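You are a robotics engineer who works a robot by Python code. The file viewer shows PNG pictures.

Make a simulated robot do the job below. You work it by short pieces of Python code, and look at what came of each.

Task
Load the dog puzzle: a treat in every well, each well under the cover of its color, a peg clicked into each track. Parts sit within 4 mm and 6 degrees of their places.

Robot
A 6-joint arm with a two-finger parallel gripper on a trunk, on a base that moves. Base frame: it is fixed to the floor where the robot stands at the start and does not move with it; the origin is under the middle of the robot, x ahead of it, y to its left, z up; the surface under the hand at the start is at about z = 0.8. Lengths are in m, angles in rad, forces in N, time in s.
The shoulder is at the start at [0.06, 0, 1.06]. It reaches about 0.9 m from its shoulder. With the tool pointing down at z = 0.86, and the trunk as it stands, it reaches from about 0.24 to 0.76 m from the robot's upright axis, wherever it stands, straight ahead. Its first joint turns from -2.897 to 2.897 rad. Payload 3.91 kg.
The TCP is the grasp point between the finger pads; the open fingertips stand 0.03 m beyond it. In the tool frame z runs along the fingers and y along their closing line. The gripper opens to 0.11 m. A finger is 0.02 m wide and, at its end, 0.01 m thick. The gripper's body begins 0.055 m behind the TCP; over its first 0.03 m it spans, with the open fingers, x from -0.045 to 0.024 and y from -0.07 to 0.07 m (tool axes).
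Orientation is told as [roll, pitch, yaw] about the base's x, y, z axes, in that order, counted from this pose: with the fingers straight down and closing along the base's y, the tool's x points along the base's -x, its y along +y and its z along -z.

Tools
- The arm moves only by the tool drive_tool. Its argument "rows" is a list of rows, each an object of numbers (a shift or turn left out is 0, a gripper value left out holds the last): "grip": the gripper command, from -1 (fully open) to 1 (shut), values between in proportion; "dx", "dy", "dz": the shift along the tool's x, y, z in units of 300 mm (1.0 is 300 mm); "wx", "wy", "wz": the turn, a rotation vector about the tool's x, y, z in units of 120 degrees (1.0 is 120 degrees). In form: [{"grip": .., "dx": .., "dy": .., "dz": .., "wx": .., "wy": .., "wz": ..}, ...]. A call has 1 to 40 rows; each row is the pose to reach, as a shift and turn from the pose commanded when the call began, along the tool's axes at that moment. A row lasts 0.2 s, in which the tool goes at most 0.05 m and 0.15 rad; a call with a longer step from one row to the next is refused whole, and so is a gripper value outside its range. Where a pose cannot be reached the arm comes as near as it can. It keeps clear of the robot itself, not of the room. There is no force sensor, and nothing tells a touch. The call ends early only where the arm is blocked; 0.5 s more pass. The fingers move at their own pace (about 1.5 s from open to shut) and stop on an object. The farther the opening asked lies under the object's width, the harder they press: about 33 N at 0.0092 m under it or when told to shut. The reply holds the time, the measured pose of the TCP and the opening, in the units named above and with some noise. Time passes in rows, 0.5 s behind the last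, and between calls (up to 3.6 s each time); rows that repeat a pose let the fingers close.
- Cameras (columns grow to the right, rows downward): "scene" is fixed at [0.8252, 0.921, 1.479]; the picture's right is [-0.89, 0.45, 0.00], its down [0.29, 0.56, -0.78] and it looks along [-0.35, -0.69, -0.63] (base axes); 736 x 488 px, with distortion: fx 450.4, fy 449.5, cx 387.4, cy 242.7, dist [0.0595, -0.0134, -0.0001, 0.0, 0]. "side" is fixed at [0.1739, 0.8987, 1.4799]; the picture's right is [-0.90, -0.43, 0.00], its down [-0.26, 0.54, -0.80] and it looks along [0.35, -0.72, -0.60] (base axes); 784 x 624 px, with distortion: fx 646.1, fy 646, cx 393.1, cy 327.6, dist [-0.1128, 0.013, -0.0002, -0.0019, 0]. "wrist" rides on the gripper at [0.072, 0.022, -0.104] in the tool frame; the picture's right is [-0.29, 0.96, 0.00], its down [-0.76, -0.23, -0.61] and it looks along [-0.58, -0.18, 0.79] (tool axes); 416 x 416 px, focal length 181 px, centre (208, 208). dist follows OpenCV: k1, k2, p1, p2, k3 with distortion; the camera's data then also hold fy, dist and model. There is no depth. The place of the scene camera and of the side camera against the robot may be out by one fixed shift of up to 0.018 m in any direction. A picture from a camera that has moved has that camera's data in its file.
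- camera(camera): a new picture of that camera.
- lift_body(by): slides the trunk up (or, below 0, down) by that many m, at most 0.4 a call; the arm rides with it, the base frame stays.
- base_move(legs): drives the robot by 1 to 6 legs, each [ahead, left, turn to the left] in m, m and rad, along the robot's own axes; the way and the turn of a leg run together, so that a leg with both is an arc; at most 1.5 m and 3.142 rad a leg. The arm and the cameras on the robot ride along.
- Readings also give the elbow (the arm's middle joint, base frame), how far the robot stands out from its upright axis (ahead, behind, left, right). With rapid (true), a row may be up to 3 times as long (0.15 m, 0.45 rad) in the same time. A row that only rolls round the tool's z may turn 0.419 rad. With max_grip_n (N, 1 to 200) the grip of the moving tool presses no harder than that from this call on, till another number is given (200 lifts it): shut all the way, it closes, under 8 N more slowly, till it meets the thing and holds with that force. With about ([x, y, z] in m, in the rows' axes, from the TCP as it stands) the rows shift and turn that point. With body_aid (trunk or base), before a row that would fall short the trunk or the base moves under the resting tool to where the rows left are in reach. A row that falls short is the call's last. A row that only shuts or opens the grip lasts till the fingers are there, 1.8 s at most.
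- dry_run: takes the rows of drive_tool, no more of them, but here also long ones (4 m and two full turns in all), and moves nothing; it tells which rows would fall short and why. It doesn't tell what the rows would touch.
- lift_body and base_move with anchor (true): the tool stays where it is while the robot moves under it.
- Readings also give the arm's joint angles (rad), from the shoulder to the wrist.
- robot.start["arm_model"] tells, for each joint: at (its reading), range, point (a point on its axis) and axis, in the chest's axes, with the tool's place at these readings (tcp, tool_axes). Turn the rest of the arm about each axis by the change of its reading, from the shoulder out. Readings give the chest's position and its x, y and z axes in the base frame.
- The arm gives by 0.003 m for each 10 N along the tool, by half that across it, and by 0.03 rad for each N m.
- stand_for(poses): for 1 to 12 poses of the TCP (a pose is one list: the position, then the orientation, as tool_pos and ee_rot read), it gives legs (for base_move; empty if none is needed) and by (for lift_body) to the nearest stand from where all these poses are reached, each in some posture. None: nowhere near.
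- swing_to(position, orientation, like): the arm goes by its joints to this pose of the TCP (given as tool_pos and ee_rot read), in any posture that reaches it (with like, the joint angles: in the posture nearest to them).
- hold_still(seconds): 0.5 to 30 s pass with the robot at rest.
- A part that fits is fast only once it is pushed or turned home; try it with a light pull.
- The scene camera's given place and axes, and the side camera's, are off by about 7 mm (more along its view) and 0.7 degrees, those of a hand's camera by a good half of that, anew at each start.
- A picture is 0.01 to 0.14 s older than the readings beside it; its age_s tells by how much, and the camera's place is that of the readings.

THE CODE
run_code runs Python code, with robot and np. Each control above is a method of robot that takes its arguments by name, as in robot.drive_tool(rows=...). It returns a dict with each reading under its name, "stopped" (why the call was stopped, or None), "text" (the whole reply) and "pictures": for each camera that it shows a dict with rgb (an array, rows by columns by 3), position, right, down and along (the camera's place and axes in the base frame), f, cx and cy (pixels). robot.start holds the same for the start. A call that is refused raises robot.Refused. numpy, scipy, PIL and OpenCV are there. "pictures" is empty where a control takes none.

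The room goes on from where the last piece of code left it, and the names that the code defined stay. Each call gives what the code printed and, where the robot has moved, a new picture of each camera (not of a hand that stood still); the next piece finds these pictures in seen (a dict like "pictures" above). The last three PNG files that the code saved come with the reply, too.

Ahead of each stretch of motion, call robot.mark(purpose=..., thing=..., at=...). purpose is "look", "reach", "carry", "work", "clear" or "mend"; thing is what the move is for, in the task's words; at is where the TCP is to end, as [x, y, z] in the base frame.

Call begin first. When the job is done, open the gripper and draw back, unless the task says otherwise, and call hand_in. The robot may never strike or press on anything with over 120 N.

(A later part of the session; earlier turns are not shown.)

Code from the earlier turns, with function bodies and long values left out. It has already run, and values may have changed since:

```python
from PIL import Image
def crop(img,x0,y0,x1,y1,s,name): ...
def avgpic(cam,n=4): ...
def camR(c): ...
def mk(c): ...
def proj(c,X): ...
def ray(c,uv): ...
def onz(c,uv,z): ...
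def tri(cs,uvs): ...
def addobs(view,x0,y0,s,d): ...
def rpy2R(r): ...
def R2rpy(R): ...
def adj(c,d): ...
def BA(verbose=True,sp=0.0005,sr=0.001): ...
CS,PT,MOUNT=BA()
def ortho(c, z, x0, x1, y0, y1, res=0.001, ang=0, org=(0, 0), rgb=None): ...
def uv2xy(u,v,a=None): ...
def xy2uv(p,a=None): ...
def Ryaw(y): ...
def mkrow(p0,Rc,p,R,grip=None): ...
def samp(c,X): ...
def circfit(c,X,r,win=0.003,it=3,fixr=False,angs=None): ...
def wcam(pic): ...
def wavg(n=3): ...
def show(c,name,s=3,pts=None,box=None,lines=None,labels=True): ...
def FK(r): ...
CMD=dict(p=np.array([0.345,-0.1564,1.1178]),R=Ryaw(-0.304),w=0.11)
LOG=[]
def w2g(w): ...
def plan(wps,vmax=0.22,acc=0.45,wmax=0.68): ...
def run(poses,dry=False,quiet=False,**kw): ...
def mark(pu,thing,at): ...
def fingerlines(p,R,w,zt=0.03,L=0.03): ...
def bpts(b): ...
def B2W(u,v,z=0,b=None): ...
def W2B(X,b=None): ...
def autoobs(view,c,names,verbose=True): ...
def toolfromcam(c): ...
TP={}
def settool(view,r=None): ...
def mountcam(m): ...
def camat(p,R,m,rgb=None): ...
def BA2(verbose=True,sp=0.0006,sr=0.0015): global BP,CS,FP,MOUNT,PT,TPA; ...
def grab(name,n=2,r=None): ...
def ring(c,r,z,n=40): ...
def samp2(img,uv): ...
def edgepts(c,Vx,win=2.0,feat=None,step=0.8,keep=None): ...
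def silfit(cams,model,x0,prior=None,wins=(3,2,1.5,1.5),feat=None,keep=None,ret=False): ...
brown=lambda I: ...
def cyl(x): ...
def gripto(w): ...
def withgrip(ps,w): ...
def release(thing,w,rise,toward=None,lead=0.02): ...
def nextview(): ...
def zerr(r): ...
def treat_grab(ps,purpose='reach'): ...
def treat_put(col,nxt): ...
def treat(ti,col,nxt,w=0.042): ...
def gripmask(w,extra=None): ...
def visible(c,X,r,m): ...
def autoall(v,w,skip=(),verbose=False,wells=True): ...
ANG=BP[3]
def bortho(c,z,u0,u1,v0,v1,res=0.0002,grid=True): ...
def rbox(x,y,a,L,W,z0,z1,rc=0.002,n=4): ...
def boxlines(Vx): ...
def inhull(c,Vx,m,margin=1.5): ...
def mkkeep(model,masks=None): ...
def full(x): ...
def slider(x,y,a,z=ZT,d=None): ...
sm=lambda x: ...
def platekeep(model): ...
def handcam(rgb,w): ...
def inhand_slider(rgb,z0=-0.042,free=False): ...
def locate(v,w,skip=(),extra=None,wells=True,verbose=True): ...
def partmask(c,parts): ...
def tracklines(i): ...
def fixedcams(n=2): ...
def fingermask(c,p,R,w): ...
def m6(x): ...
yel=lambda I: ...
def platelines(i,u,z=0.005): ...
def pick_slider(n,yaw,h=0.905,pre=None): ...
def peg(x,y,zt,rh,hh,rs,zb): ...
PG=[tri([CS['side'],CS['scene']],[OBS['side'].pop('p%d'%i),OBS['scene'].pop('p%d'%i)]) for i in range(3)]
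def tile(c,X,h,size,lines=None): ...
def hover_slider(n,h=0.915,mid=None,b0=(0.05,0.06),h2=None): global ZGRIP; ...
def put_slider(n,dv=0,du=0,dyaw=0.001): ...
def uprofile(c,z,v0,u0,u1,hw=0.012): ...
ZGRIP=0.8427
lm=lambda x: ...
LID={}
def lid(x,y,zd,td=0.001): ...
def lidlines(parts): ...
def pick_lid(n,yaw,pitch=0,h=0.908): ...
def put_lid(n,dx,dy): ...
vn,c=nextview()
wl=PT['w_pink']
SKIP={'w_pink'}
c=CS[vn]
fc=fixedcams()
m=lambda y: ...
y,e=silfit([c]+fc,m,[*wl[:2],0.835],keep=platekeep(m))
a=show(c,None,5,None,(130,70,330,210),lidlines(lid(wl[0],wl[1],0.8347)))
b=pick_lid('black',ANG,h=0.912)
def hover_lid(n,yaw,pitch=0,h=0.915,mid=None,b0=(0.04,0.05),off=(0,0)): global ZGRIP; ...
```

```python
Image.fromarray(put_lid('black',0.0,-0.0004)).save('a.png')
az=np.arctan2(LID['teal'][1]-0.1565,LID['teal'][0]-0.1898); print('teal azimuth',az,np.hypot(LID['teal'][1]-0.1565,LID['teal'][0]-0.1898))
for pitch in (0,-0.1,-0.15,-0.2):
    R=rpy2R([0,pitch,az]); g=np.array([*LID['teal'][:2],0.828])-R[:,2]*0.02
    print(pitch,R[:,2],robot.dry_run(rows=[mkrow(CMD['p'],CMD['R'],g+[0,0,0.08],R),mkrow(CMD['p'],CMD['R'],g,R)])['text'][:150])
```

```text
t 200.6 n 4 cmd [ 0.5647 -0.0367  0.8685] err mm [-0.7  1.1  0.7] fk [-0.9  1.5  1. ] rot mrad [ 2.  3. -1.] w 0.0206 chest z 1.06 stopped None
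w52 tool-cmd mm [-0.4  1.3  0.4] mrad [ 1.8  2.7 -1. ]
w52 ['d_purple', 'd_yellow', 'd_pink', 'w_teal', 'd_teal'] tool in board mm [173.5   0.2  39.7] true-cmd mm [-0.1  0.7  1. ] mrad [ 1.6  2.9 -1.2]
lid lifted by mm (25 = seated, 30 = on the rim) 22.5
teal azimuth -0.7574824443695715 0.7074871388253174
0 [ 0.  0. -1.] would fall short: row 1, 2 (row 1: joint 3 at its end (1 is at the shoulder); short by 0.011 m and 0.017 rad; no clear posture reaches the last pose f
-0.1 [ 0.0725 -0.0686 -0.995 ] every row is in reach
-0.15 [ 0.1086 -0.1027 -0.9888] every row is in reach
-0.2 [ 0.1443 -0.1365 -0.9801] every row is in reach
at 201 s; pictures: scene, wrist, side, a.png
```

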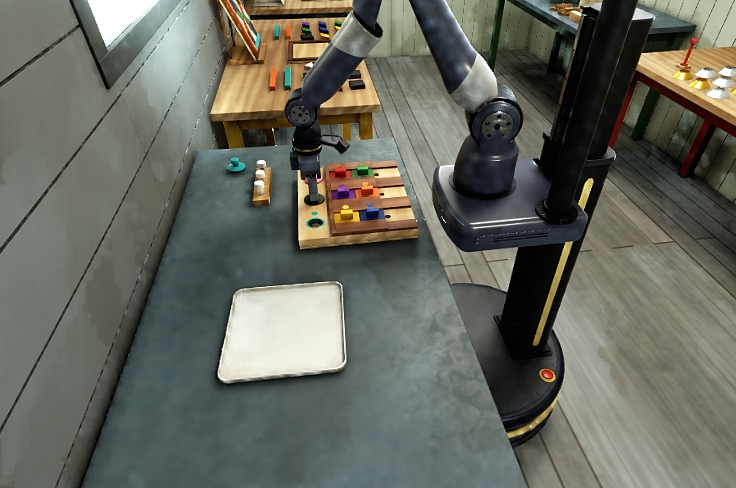

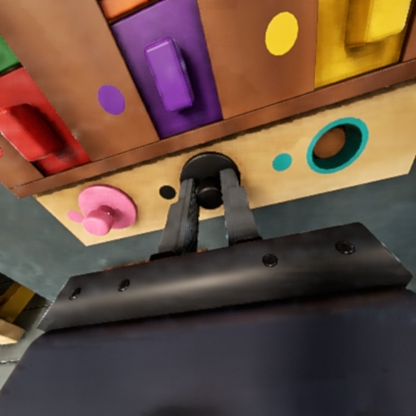

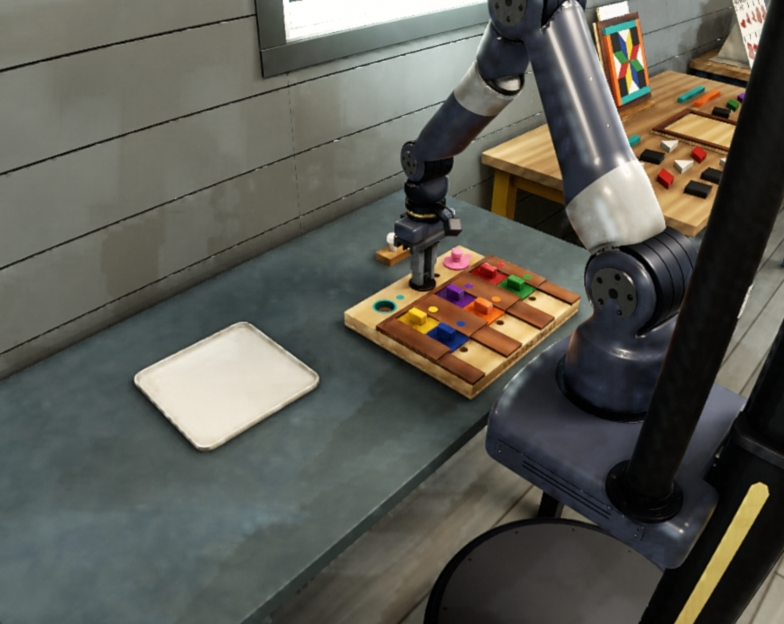

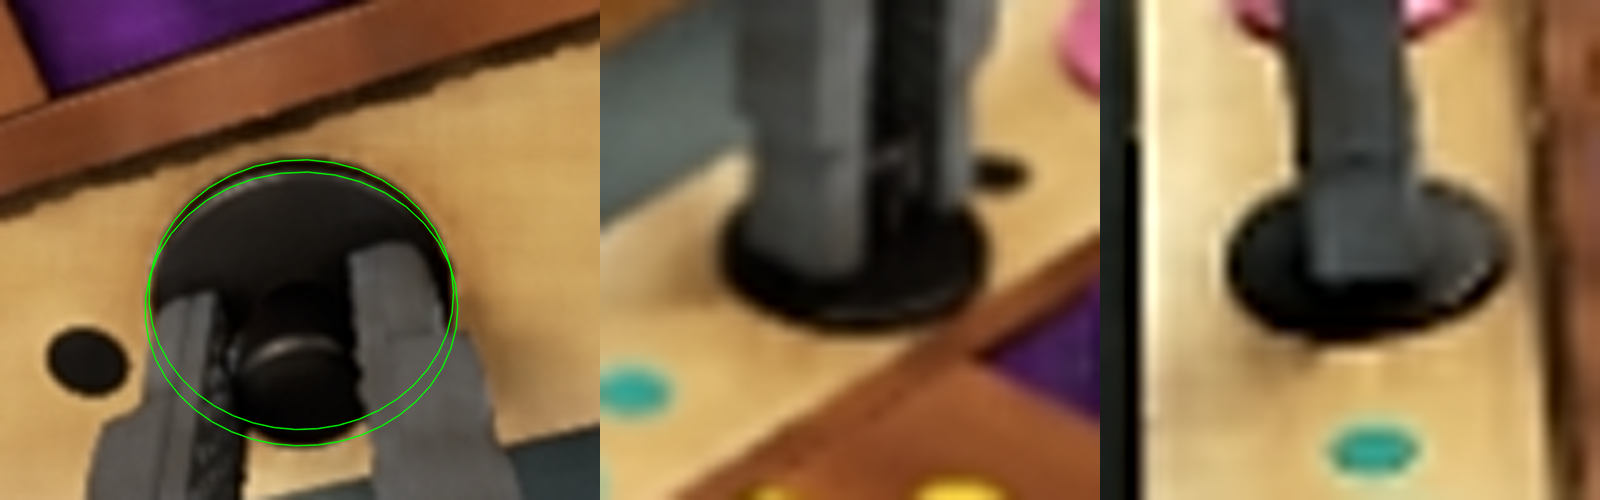

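```python
release('black cover',0.032,0.045,LID['teal'])
vn,c=nextview(); wl=PT['w_black']; SKIP={'w_pink','w_black'}
locate(vn,0.032,skip=SKIP,verbose=False)
c=CS[vn]
a=show(c,None,5,None,(130,70,330,210),lidlines(lid(wl[0],wl[1],0.834)))
b=pick_lid('teal',az,-0.17,h=0.915)
Image.fromarray(np.hstack([a,b])).save('a.png')
```

```text
t 202.3 n 5 cmd [ 0.5733 -0.0548  0.9135] err mm [ 0.2 -0.  -0.6] fk [-0.5  1.3 -0.1] rot mrad [ 2.  3. -1.] w 0.0315 chest z 1.0598 stopped None
w53 tool-cmd mm [ 0.5  0.4 -0.3] mrad [ 2.2  3.  -1.5]
w53 ['d_red', 'd_purple', 'd_pink', 'd_black', 'w_teal', 'd_teal'] tool in board mm [187.  -14.7  83.4] true-cmd mm [-0.3  0.4 -0.3] mrad [ 2.1  3.4 -1.2]
t 205.3 n 13 cmd [ 0.7014 -0.3273  0.8477] err mm [-0.2 -0.9 -1.4] fk [-0.9 -0.8 -0.6] rot mrad [ 3. -1. -0.] w 0.0418 chest z 1.0606 stopped None
l_teal tool-cmd mm [-0.1 -0.6 -1. ] mrad [ 4.7 -1.7 -0.3]
knob in tool mm [ 0.2  0.6 19. ] [0.19] [ 0.7039 -0.3295]
at 205 s; pictures: scene, wrist, side, a.png
```

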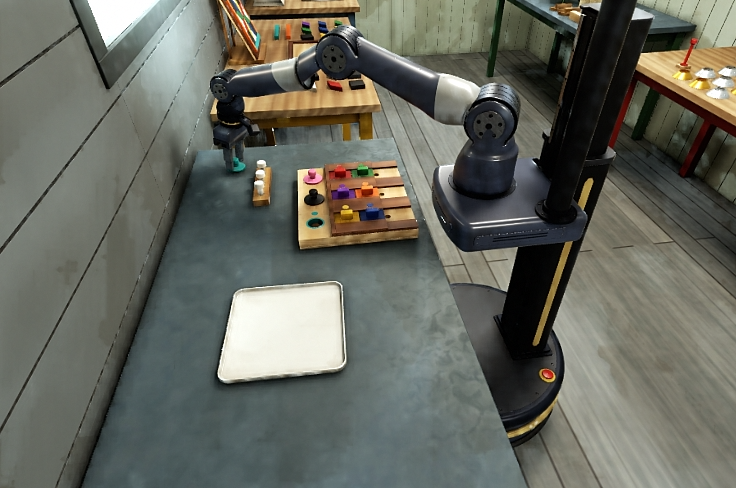

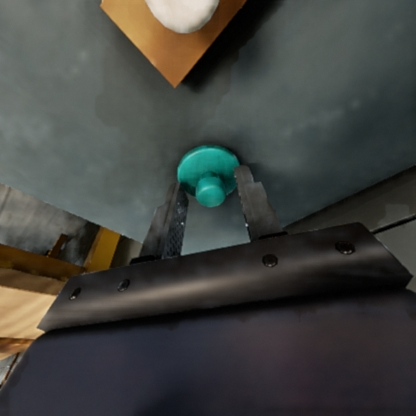

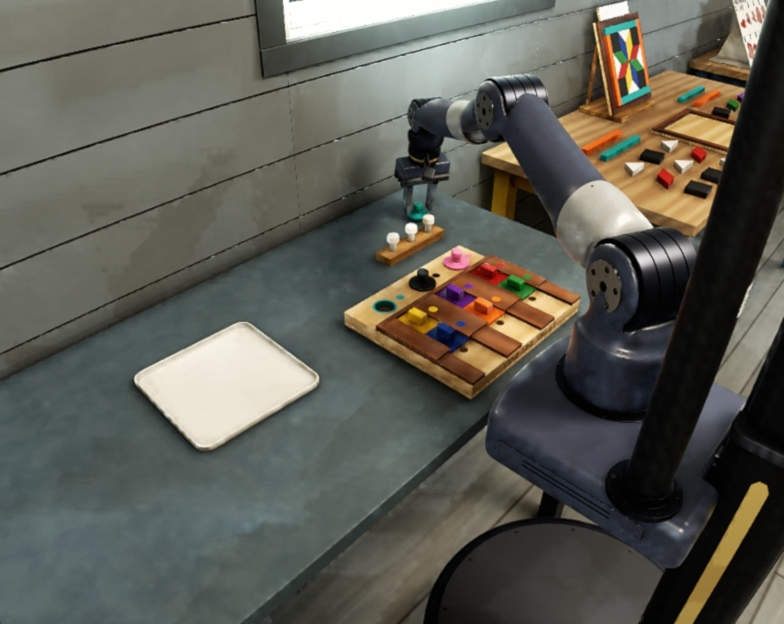

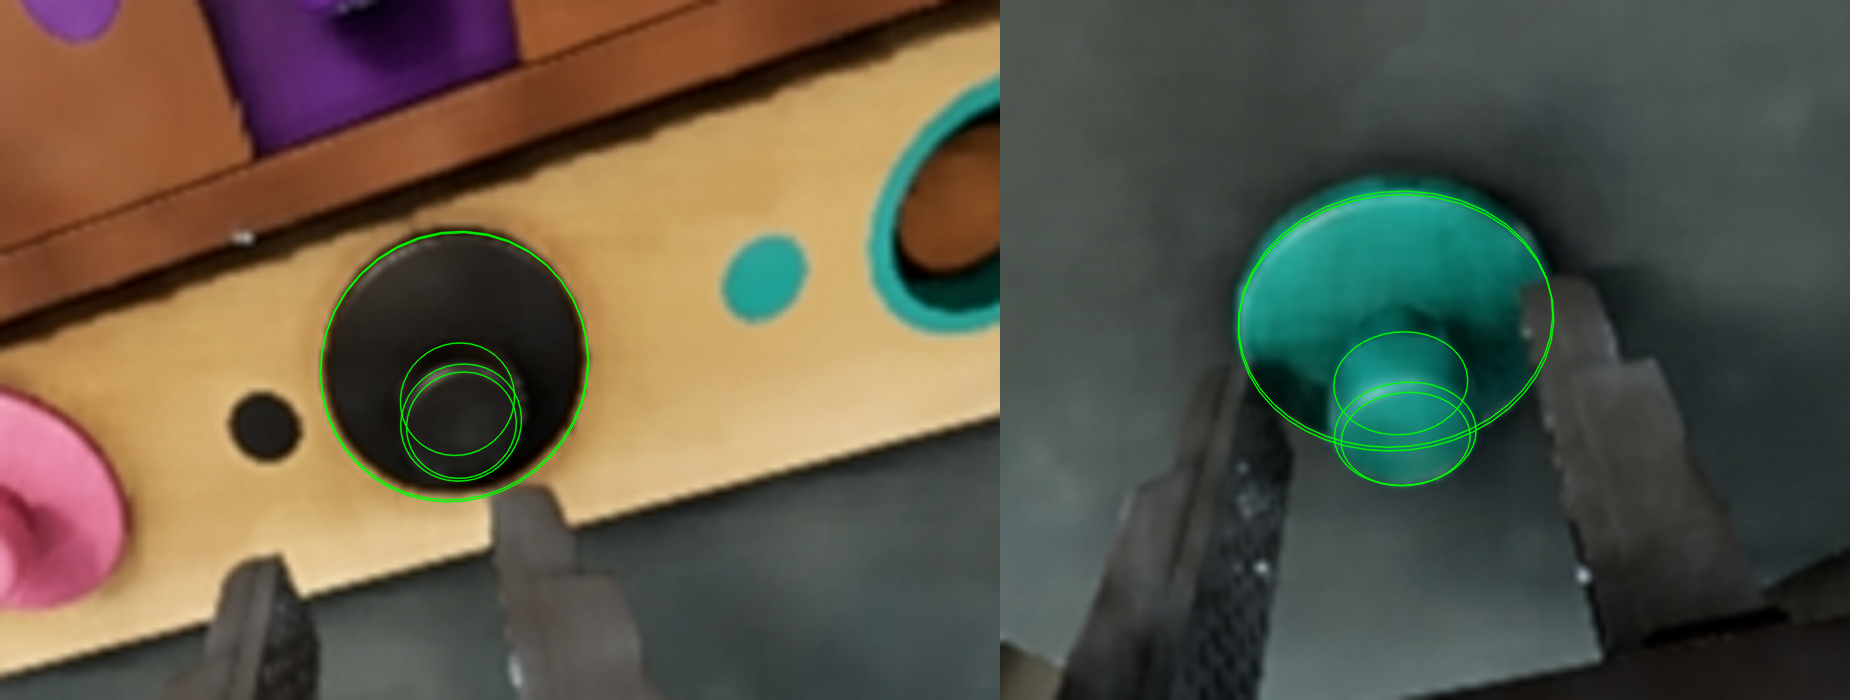

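```python
Image.fromarray(hover_lid('teal',ANG,-0.17,h=0.925,b0=(0.04,0.04),off=(0,0.0003))).save('a.png')
```

```text
t 206.1 n 1 cmd [ 0.7014 -0.3273  0.8477] err mm [-0.3 -0.9 -1.3] fk [-0.7 -1.   0.1] rot mrad [ 4.  0. -0.] w 0.0204 chest z 1.0606 stopped None
t 209.7 n 16 cmd [0.5931 0.0592 0.8869] err mm [-0.2  0.5 -0.9] fk [-0.8 -0.1 -1.6] rot mrad [ 2.  2. -3.] w 0.0204 chest z 1.0593 stopped None
w54 tool-cmd mm [-0.5  1.6 -0.4] mrad [ 3.8  1.9 -3.4]
w54 d_yellow r8.0 e0.04 d(0.2,0.5); d_black r7.4 e0.18 d(0.2,0.9)
w54 ['d_yellow', 'd_black'] tool in board mm [171.  100.6  57.1] true-cmd mm [-0.7  1.3 -0.1] mrad [ 3.6  2.  -3.5]
td 0.001 lid - well mm [-1.3   1.14] [0.18]
td 0.005 lid - well mm [0.64 0.26] [0.16]
3 cams [-0.2   0.61  1.68] [0.15, 0.29, 0.41]
at 210 s; pictures: scene, wrist, side, a.png
```

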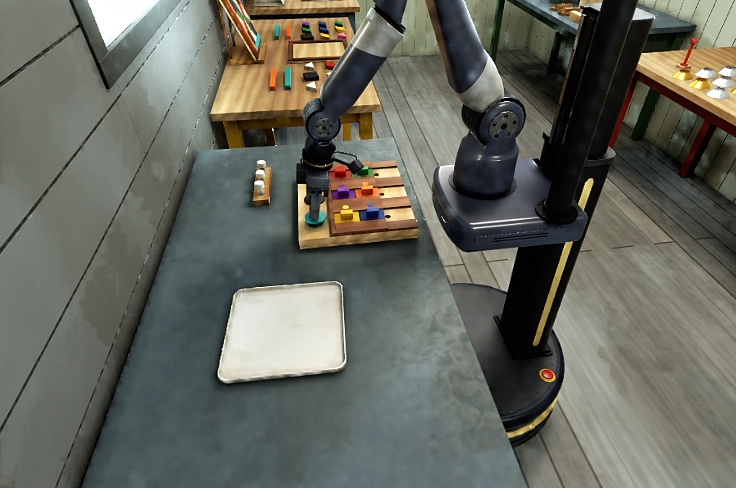

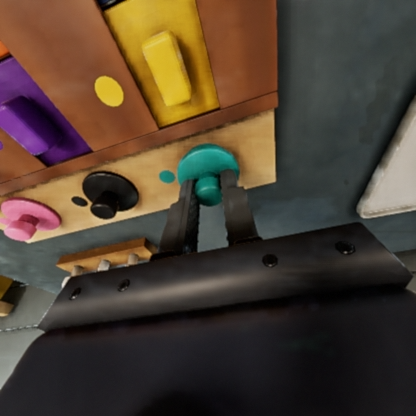

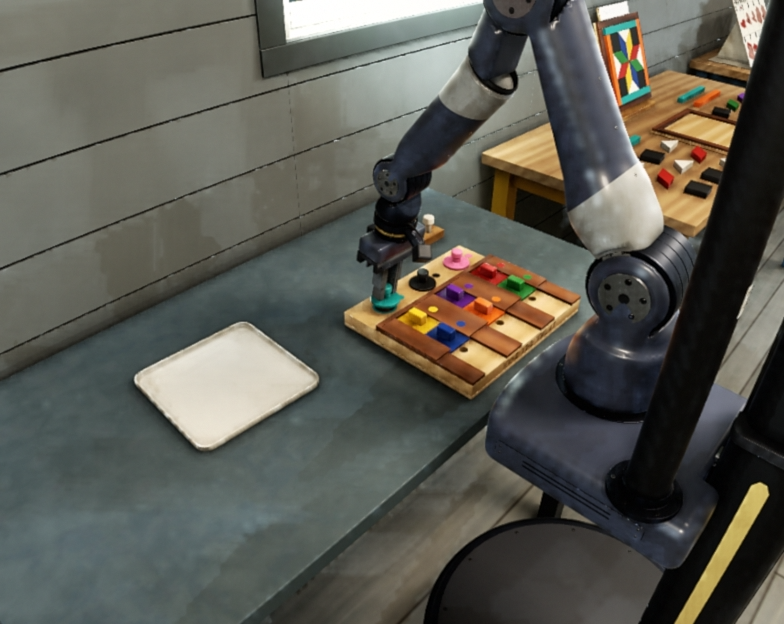

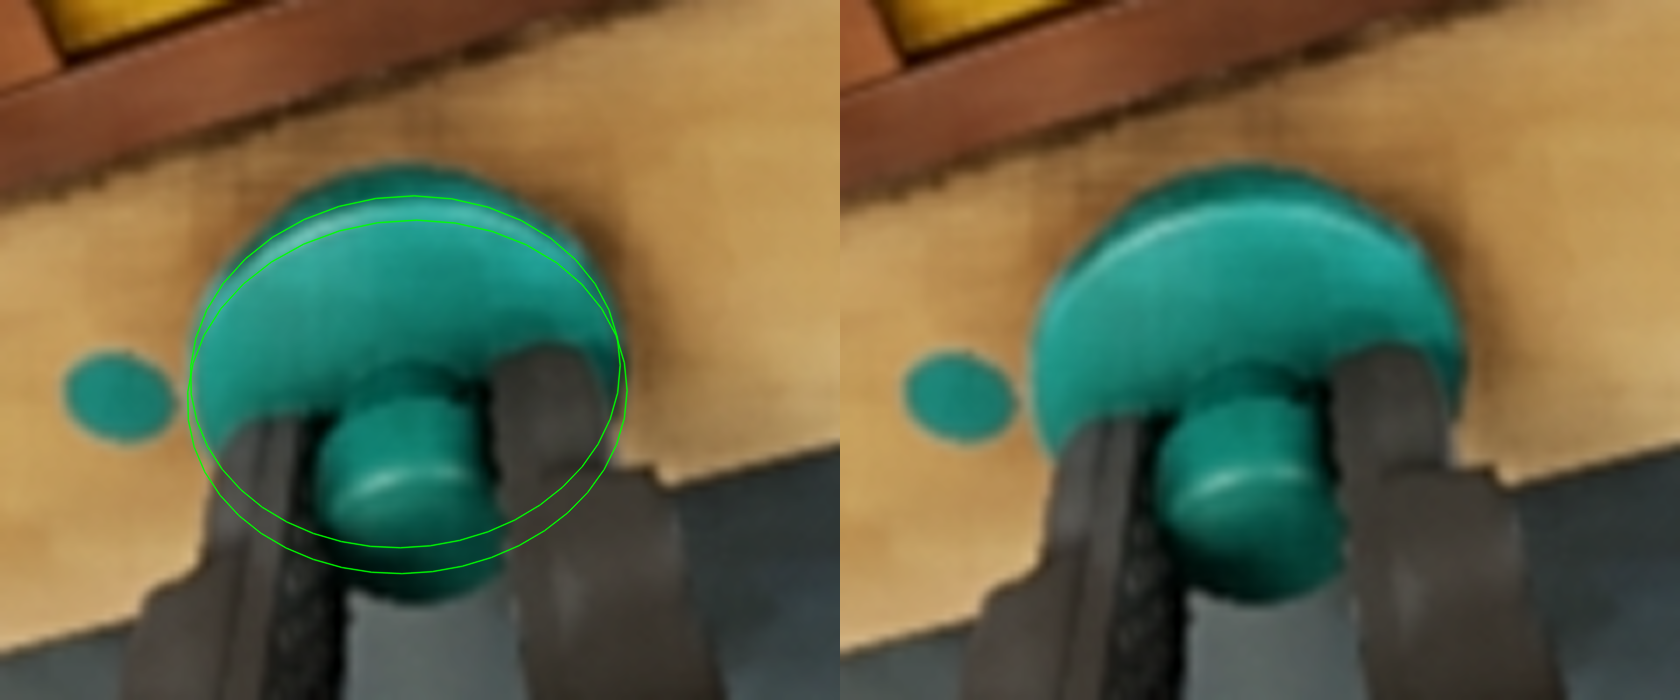

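```python
Image.fromarray(put_lid('teal',0.0005,-0.0009)).save('a.png')
# pegs from all views
pm=lambda x:peg(x[0],x[1],x[2],x[3],x[4],x[5],x[6])
PV={0:['w8','w9','w15','w17','w1','side'],1:['w8','w9','s_red','w1','side'],2:['s_red','l_black','w2','w1','side']}
white=lambda I:I[...,2]
T=[];PEG=[]
for i,vs in PV.items():
    cams=[dict(CS[v],mask=gripmask(0.04) if v!='side' else None) for v in vs]
    x,e=silfit(cams,pm,[*PG[i][:2],0.853,0.011,0.012,0.0065,0.818],prior=[1,1,.005,.003,.003,.002,.005],keep=mkkeep(pm),wins=(4,3,2,1.5,1.5),feat=white)
    print(i,x,e); PEG.append(x)
    T.append(np.hstack([tile(CS[v],[x[0],x[1],0.84],{'s_red':50,'w1':18,'w2':25,'side':18}.get(v,40),400,lidlines(pm(x))) for v in vs[:4]]))
Image.fromarray(np.vstack(T)).save('b.png')
```

```text
t 210.6 n 4 cmd [0.5936 0.0583 0.8684] err mm [-0.9  1.4  1.5] fk [ 0.5 -0.3  1.4] rot mrad [ 3. -1. -2.] w 0.0204 chest z 1.0595 stopped None
w55 tool-cmd mm [-0.2  0.6  1.8] mrad [ 2.1 -0.1 -1.6]
w55 ['d_yellow', 'd_black'] tool in board mm [172.6  99.3  40.4] true-cmd mm [-0.1  0.5  1.7] mrad [ 2.1 -0.1 -2. ]
lid lifted by mm (25 = seated, 30 = on the rim) 23.2
numpy/_core/fromnumeric.py:3860: RuntimeWarning: Mean of empty slice.
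  return _methods._mean(a, axis=axis, dtype=dtype,
numpy/_core/_methods.py:144: RuntimeWarning: invalid value encountered in scalar divide
  ret = ret.dtype.type(ret / rcount)
0 [ 0.6764 -0.1432  0.8527  0.0123  0.0128  0.0071  0.82  ] [0.12, 0.12, 0.2, 0.17, nan, 0.21]
1 [ 0.661  -0.1957  0.8517  0.0122  0.0125  0.0072  0.8188] [0.19, 0.15, 0.26, nan, 0.44]
2 [ 0.6446 -0.2484  0.8511  0.012   0.0122  0.0074  0.8203] [0.14, 0.28, 0.28, 0.46, 0.3]
at 211 s; pictures: scene, wrist, side, a.png, b.png
```

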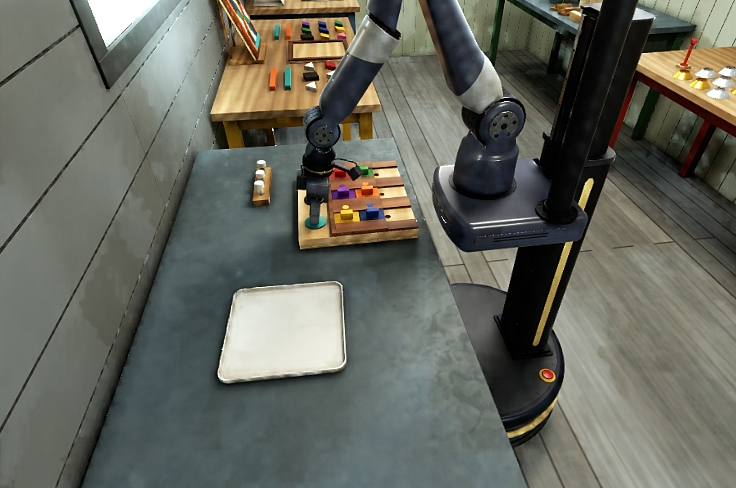

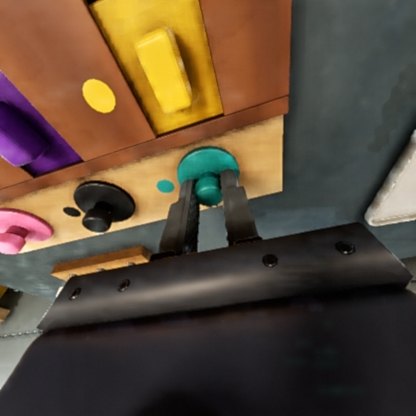

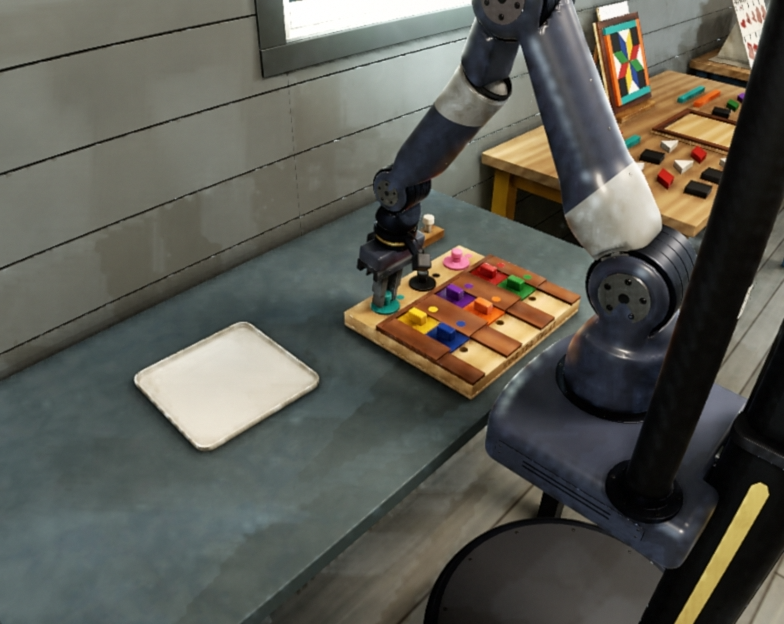

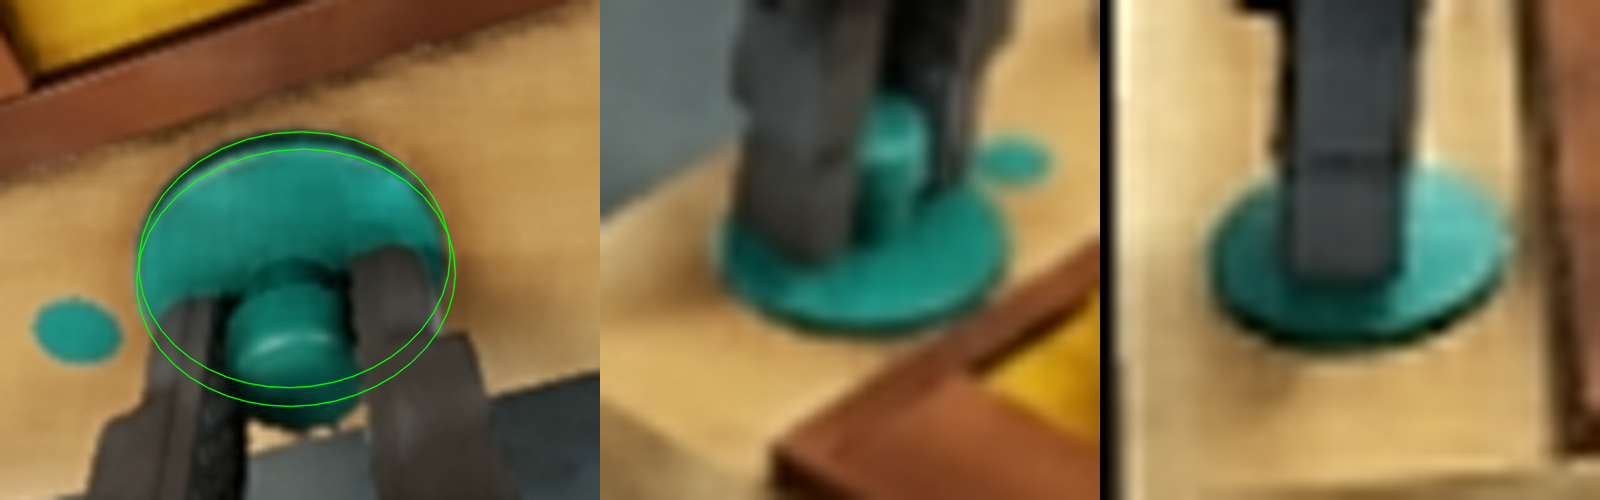

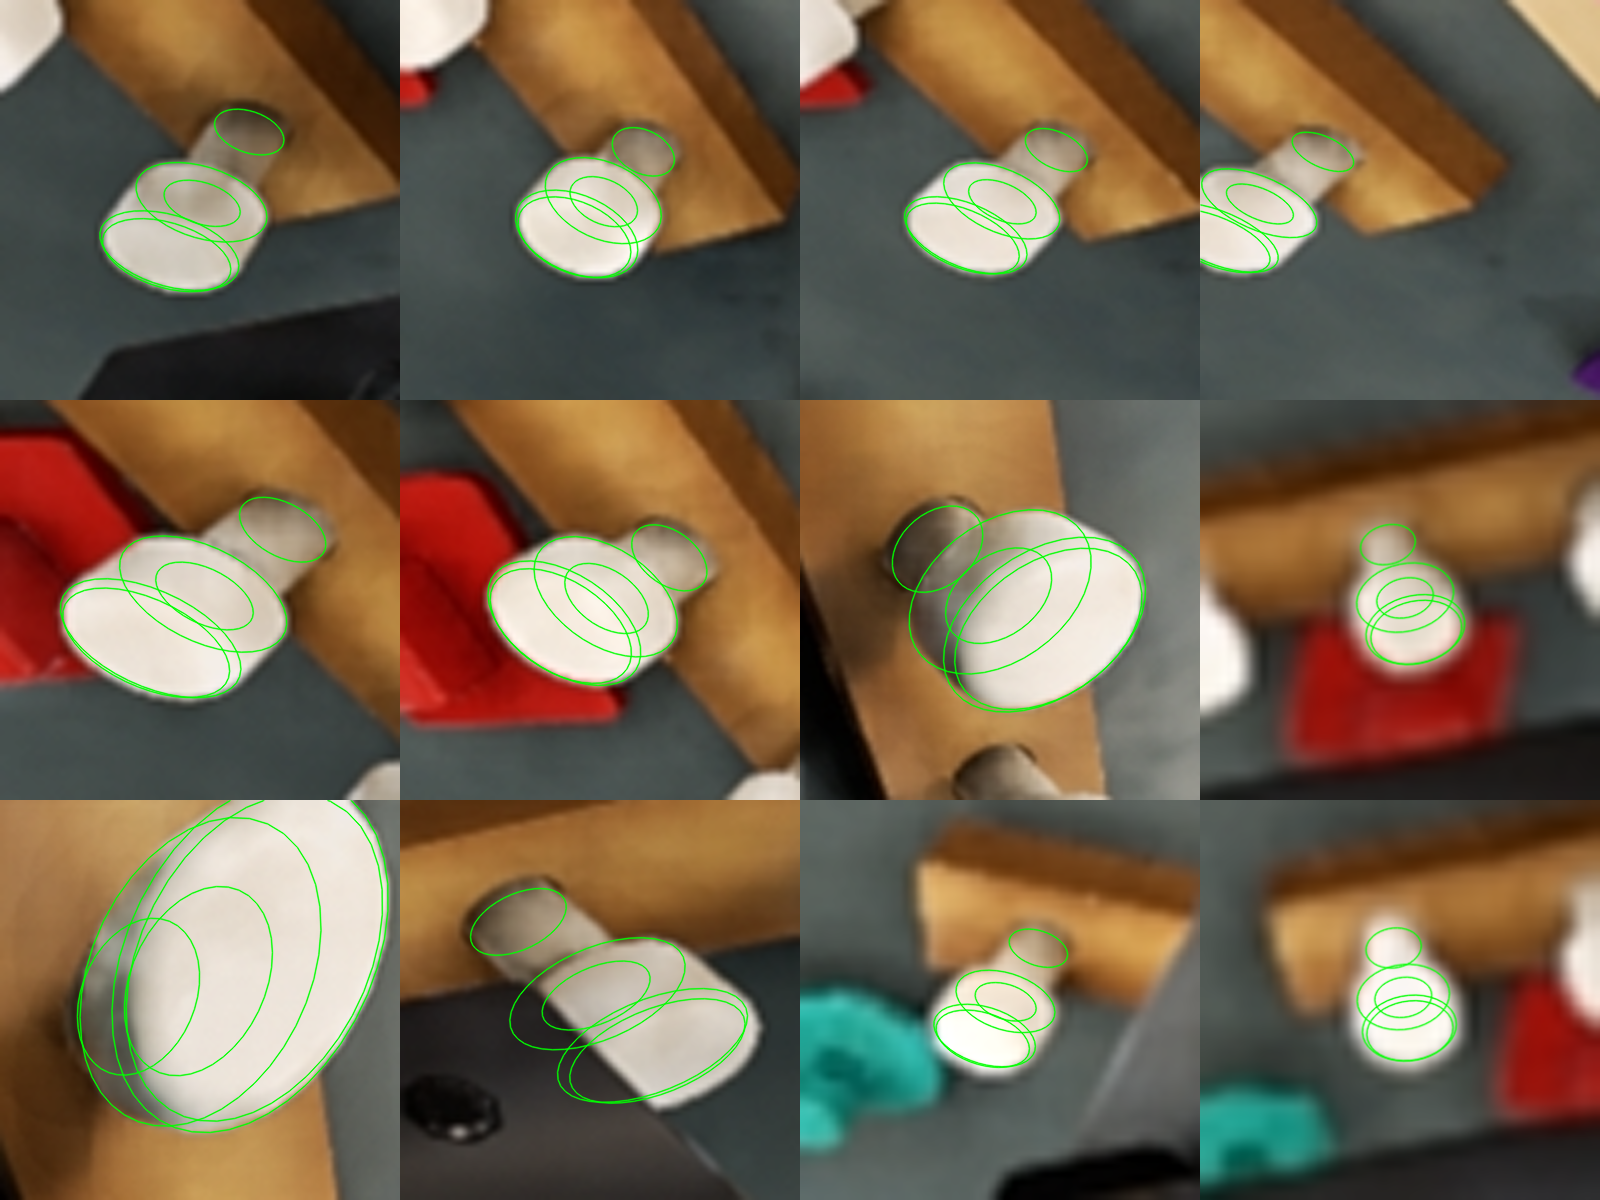

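```python
def head(x,y,zt): return [np.vstack([ring((x,y),0.012,zt-0.001),ring((x,y),0.011,zt),ring((x,y),0.012,zt-0.012)])]
ZP=0.8695
def pick_peg(i,h=0.922):
    x=PEG[i]; g=np.array([x[0],x[1],ZP])
    ps=plan([dict(p=(g[0],g[1],h),yaw=ANG,w=0.04,b=(0.04,0.022)),dict(p=g,v=0.07)])
    assert 'every' in run(ps,dry=True), run(ps,dry=True)
    mark('reach','peg',g); r=run(ps)
    assert zerr(r)<0.003
    c=grab('p_%d'%i); c['mask']=gripmask(0.04)
    m=lambda y:head(y[0],y[1],0.852)
    y,e=silfit([c],m,x[:2],keep=mkkeep(m),feat=white); p,R=TP['p_%d'%i]; d=R.T@(np.r_[y,0.846]-p)
    print('head in tool mm',(d*1e3).round(1),e,y)
    return show(c,None,5,None,(130,110,300,250),lidlines(m(y)))
release('teal cover',0.032,0.048,PEG[0])
vn,c=nextview(); wl=PT['w_teal']; SKIP={'w_pink','w_black','w_teal'}
locate(vn,0.032,skip=SKIP,verbose=False)
a=show(CS[vn],None,5,None,(130,50,330,190),lidlines(lid(wl[0],wl[1],0.834)))
b=pick_peg(0)
Image.fromarray(np.hstack([a,b])).save('a.png')
```

```text
t 212.3 n 5 cmd [0.6012 0.0398 0.9164] err mm [-1.7  0.8  0.5] fk [-0.8 -0.5 -0.5] rot mrad [ 2.  2. -3.] w 0.0324 chest z 1.0593 stopped None
w56 tool-cmd mm [-1.2  0.8  0.3] mrad [ 2.9  3.3 -3.1]
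w56 ['d_yellow', 'd_black', 'd_teal'] tool in board mm [184.6  83.7  86.8] true-cmd mm [-0.9  0.5  0.1] mrad [ 2.9  3.1 -3. ]
t 214.7 n 10 cmd [ 0.6764 -0.1432  0.8695] err mm [ 1.1  0.6 -2.1] fk [ 0.7  1.8 -2.2] rot mrad [ 2. -1. -1.] w 0.04 chest z 1.0582 stopped None
p_0 tool-cmd mm [ 1.1  0.2 -1.2] mrad [ 1.4  0.4 -0.8]
head in tool mm [ 0.1 -0.6 22.3] [0.21] [ 0.6773 -0.1435]
at 215 s; pictures: scene, wrist, side, a.png
```

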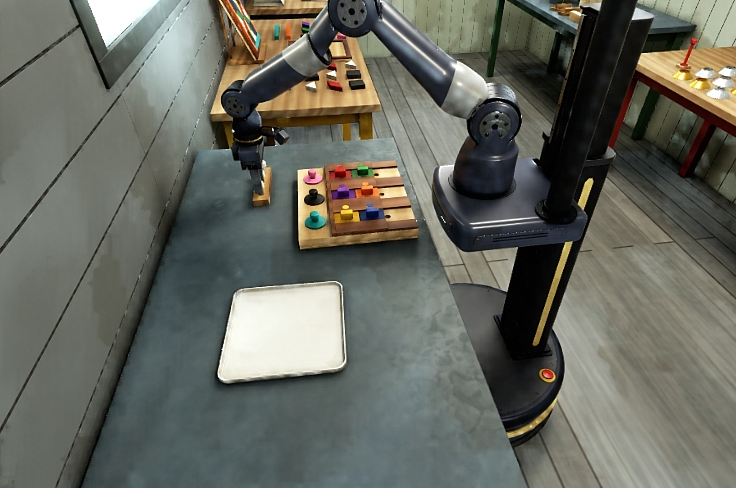

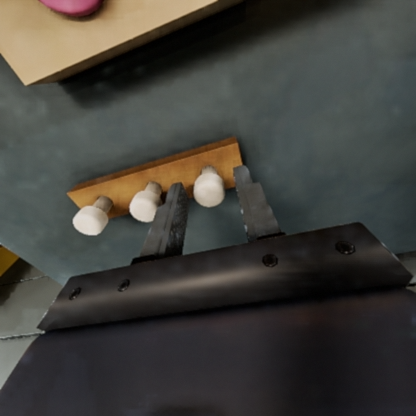

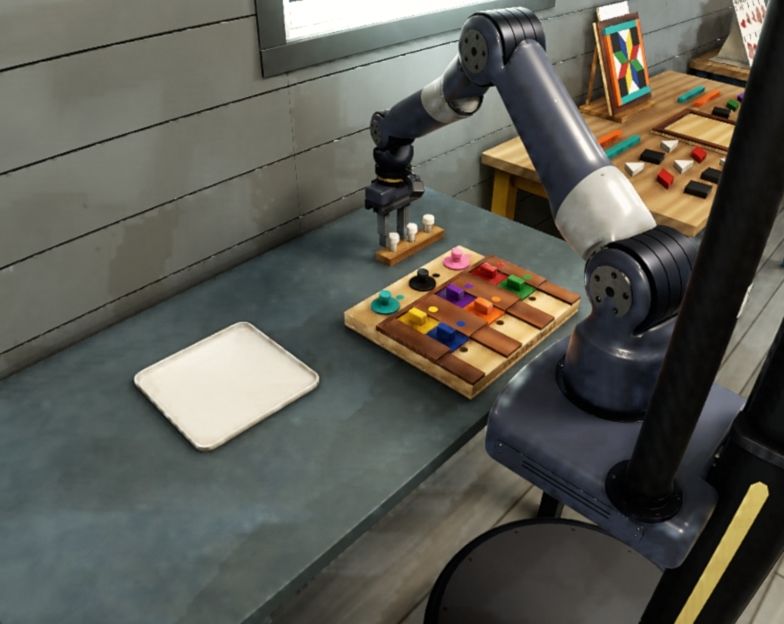

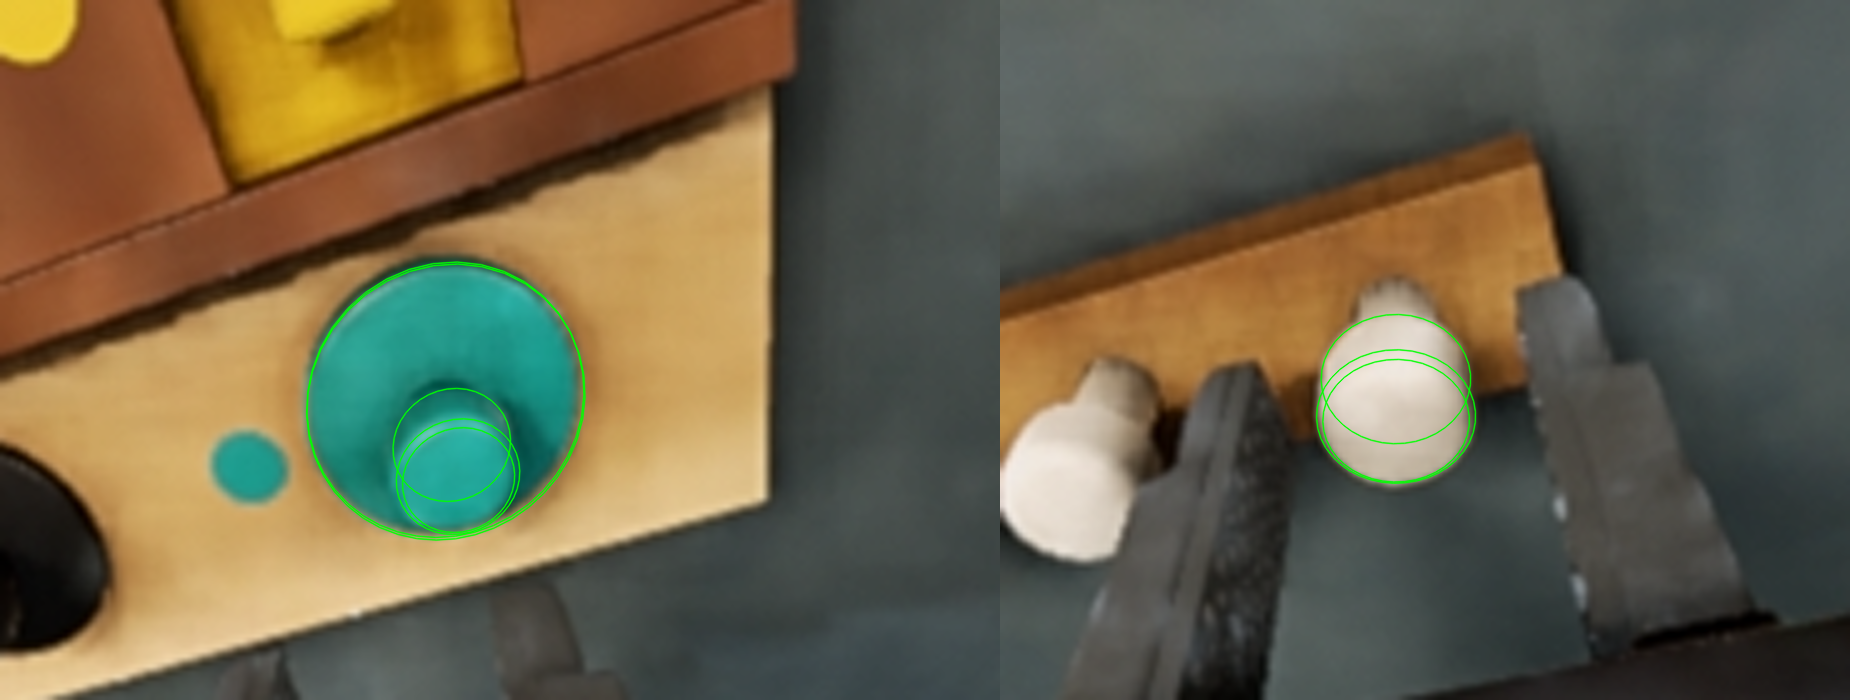

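```python
def hover_peg(i,hi,zh=0.907,off=(0,0)):
    global ZGRIP
    r=run([gripto(0.0145)])
    assert 0.021<r['width']<0.026
    g=CMD['p'].copy(); ZGRIP=np.mean([r['tool_pos'][2],TP['p_%d'%i][0][2],g[2]])
    H=PT['h%d'%hi]; e=np.array([H[0]-off[0],H[1]-off[1],zh])
    ps=plan([dict(p=g+[0,0,0.025],v=0.06,b=0),dict(p=(g[0],g[1],0.942),b=(0.035,0.04)),dict(p=(e[0],e[1],0.942),b=(0.025,0.022),v=0.2),dict(p=e,v=0.07)])
    assert 'every' in run(ps,dry=True), run(ps,dry=True)
    mark('carry','peg',e); r=run(ps)
    assert 0.021<r['width']<0.026
    vn,c=nextview()
    PM=partmask(handcam(None,0.024),peg(0,0,-0.016,0.013,0.013,0.008,-0.07))
    p,R=locate(vn,0.024,extra=PM,skip=SKIP)
    return vn,p,R
vn,p,R=hover_peg(0,2)
fc=fixedcams(3); H=PT['h2']
Image.fromarray(np.hstack([tile(CS[vn],H+[0,0,0.03],40,640),tile(fc[0],H+[0,0,0.025],26,640),tile(fc[1],H+[0,0,0.025],20,640)])).save('a.png')
```

```text
t 216.1 n 1 cmd [ 0.6764 -0.1432  0.8695] err mm [ 0.8  0.1 -1.8] fk [ 0.9  1.4 -2.3] rot mrad [ 1.  2. -1.] w 0.0225 chest z 1.0582 stopped None
t 219.7 n 16 cmd [0.4291 0.1112 0.907 ] err mm [0.3 1.6 0.2] fk [0.1 1.  1.3] rot mrad [ 1.  2. -1.] w 0.0225 chest z 1.0604 stopped None
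w57 tool-cmd mm [-0.1  1.3  0.5] mrad [ 1.5  3.4 -1.6]
w57 h0 r6.8 e0.15 d(0.1,0.3); h1 r6.9 e0.08 d(-0.0,0.4); d_green r7.3 e0.11 d(-0.0,0.5); d_orange r8.1 e0.10 d(-0.1,0.1)
w57 ['h0', 'h1', 'd_green', 'd_orange'] tool in board mm [ -0.4 101.   77.9] true-cmd mm [-0.1  1.2  0.6] mrad [ 1.4  3.5 -1.5]
at 220 s; pictures: scene, wrist, side, a.png
```

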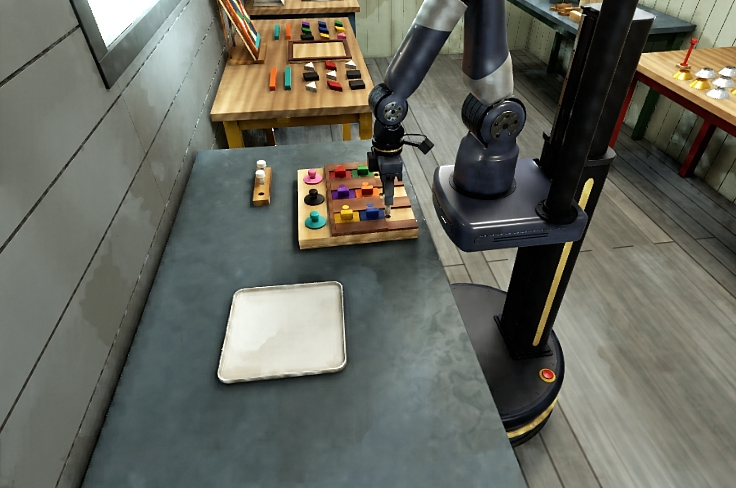

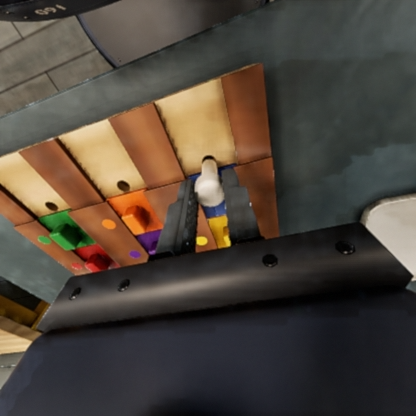

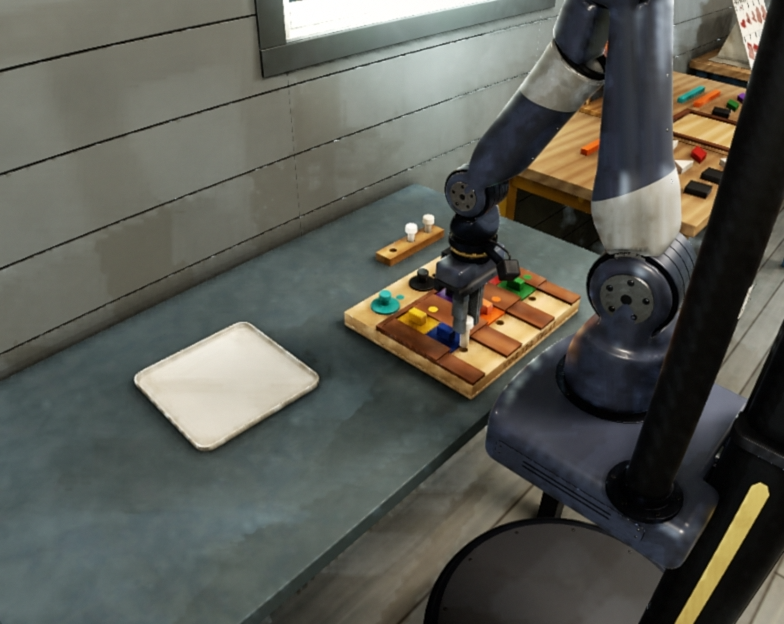

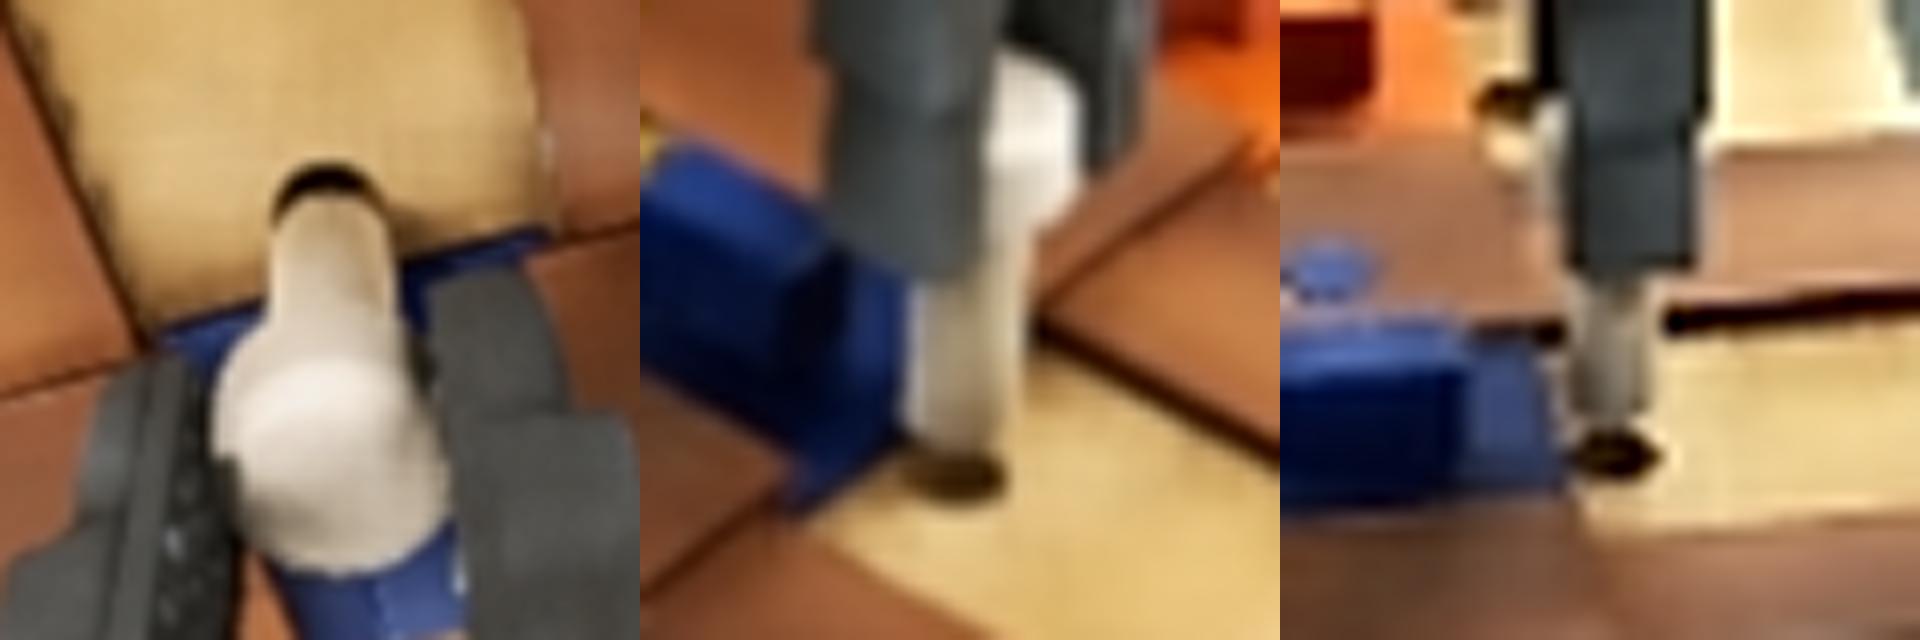

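```python
def pegm(x,y,zt,L=0.052,rs=0.0065,tx=0,ty=0):
    # x,y: tip; tx,ty: head minus tip
    k=lambda z:(x+tx*(z-(zt-L))/L,y+ty*(z-(zt-L))/L)
    return [np.vstack([ring(k(zt),0.012,zt-0.001),ring(k(zt),0.011,zt),ring(k(zt-0.012),0.012,zt-0.012)]),np.vstack([ring(k(zt-0.012),rs,zt-0.012),ring(k(zt-L),rs,zt-L+0.001),ring(k(zt-L),rs-0.001,zt-L)])]
def measure_peg(vn,p,R,hi,fc):
    H=PT['h%d'%hi]; zt=0.852+p[2]-ZGRIP
    cw=dict(CS[vn],mask=gripmask(0.0235))
    for k in fc: k['mask']=fingermask(k,p,R,0.0235)
    m=lambda y:pegm(y[0],y[1],zt,y[2],y[3])
    y,e=silfit([cw],m,[p[0],p[1],0.052,0.0065],keep=mkkeep(m),feat=white); print('wrist: tip in board',((W2B([y[0],y[1],zt-y[2]])-W2B(H))*1e3).round(2),'L,r',y[2:]*1e3,e)
    y3,e=silfit([cw]+fc,m,y,keep=mkkeep(m),feat=white); print('3 cams: tip in board',((W2B([y3[0],y3[1],zt-y3[2]])-W2B(H))*1e3).round(2),'L,r',y3[2:]*1e3,e)
    print('tool axis at tip level',((W2B(p+R[:,2]*0.068)-W2B(H))*1e3).round(2))
    for k in fc: print('hole seen at',((W2B(circfit(k,H,0.007,0.003,fixr=True,angs=np.linspace(-1.2,1.2,20)+np.arctan2(*(k['p']-H)[[1,0]]))[0])-W2B(H))*1e3).round(2))
    print('hole in wrist',((W2B(circfit(cw,H,0.007,0.0015,fixr=True,angs=np.linspace(-1.3,1.3,24)+np.arctan2(*(cw['p']-H)[[1,0]]))[0])-W2B(H))*1e3).round(2))
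    L=lidlines(m(y))+[np.vstack([ring(H,0.007,H[2]),ring(H,0.007,H[2])[:1]])]
    return np.hstack([tile(cw,H+[0,0,0.03],32,640,L),tile(fc[0],H+[0,0,0.025],20,640,L),tile(fc[1],H+[0,0,0.025],16,640,L)])
Image.fromarray(measure_peg(vn,p,R,2,fc)).save('a.png')
```

```text
wrist: tip in board [-0.24  0.74 10.25] L,r [51.1192  7.221 ] [0.13]
3 cams: tip in board [-0.27  0.71  9.84] L,r [51.5232  7.2312] [0.15, 0.24, 0.44]
tool axis at tip level [-0.7   1.11  9.87]
hole seen at [ 0.06 -0.28  0.  ]
hole seen at [-0.92 -0.32  0.  ]
hole in wrist [0.02 0.3  0.  ]
at 220 s; pictures: a.png
```

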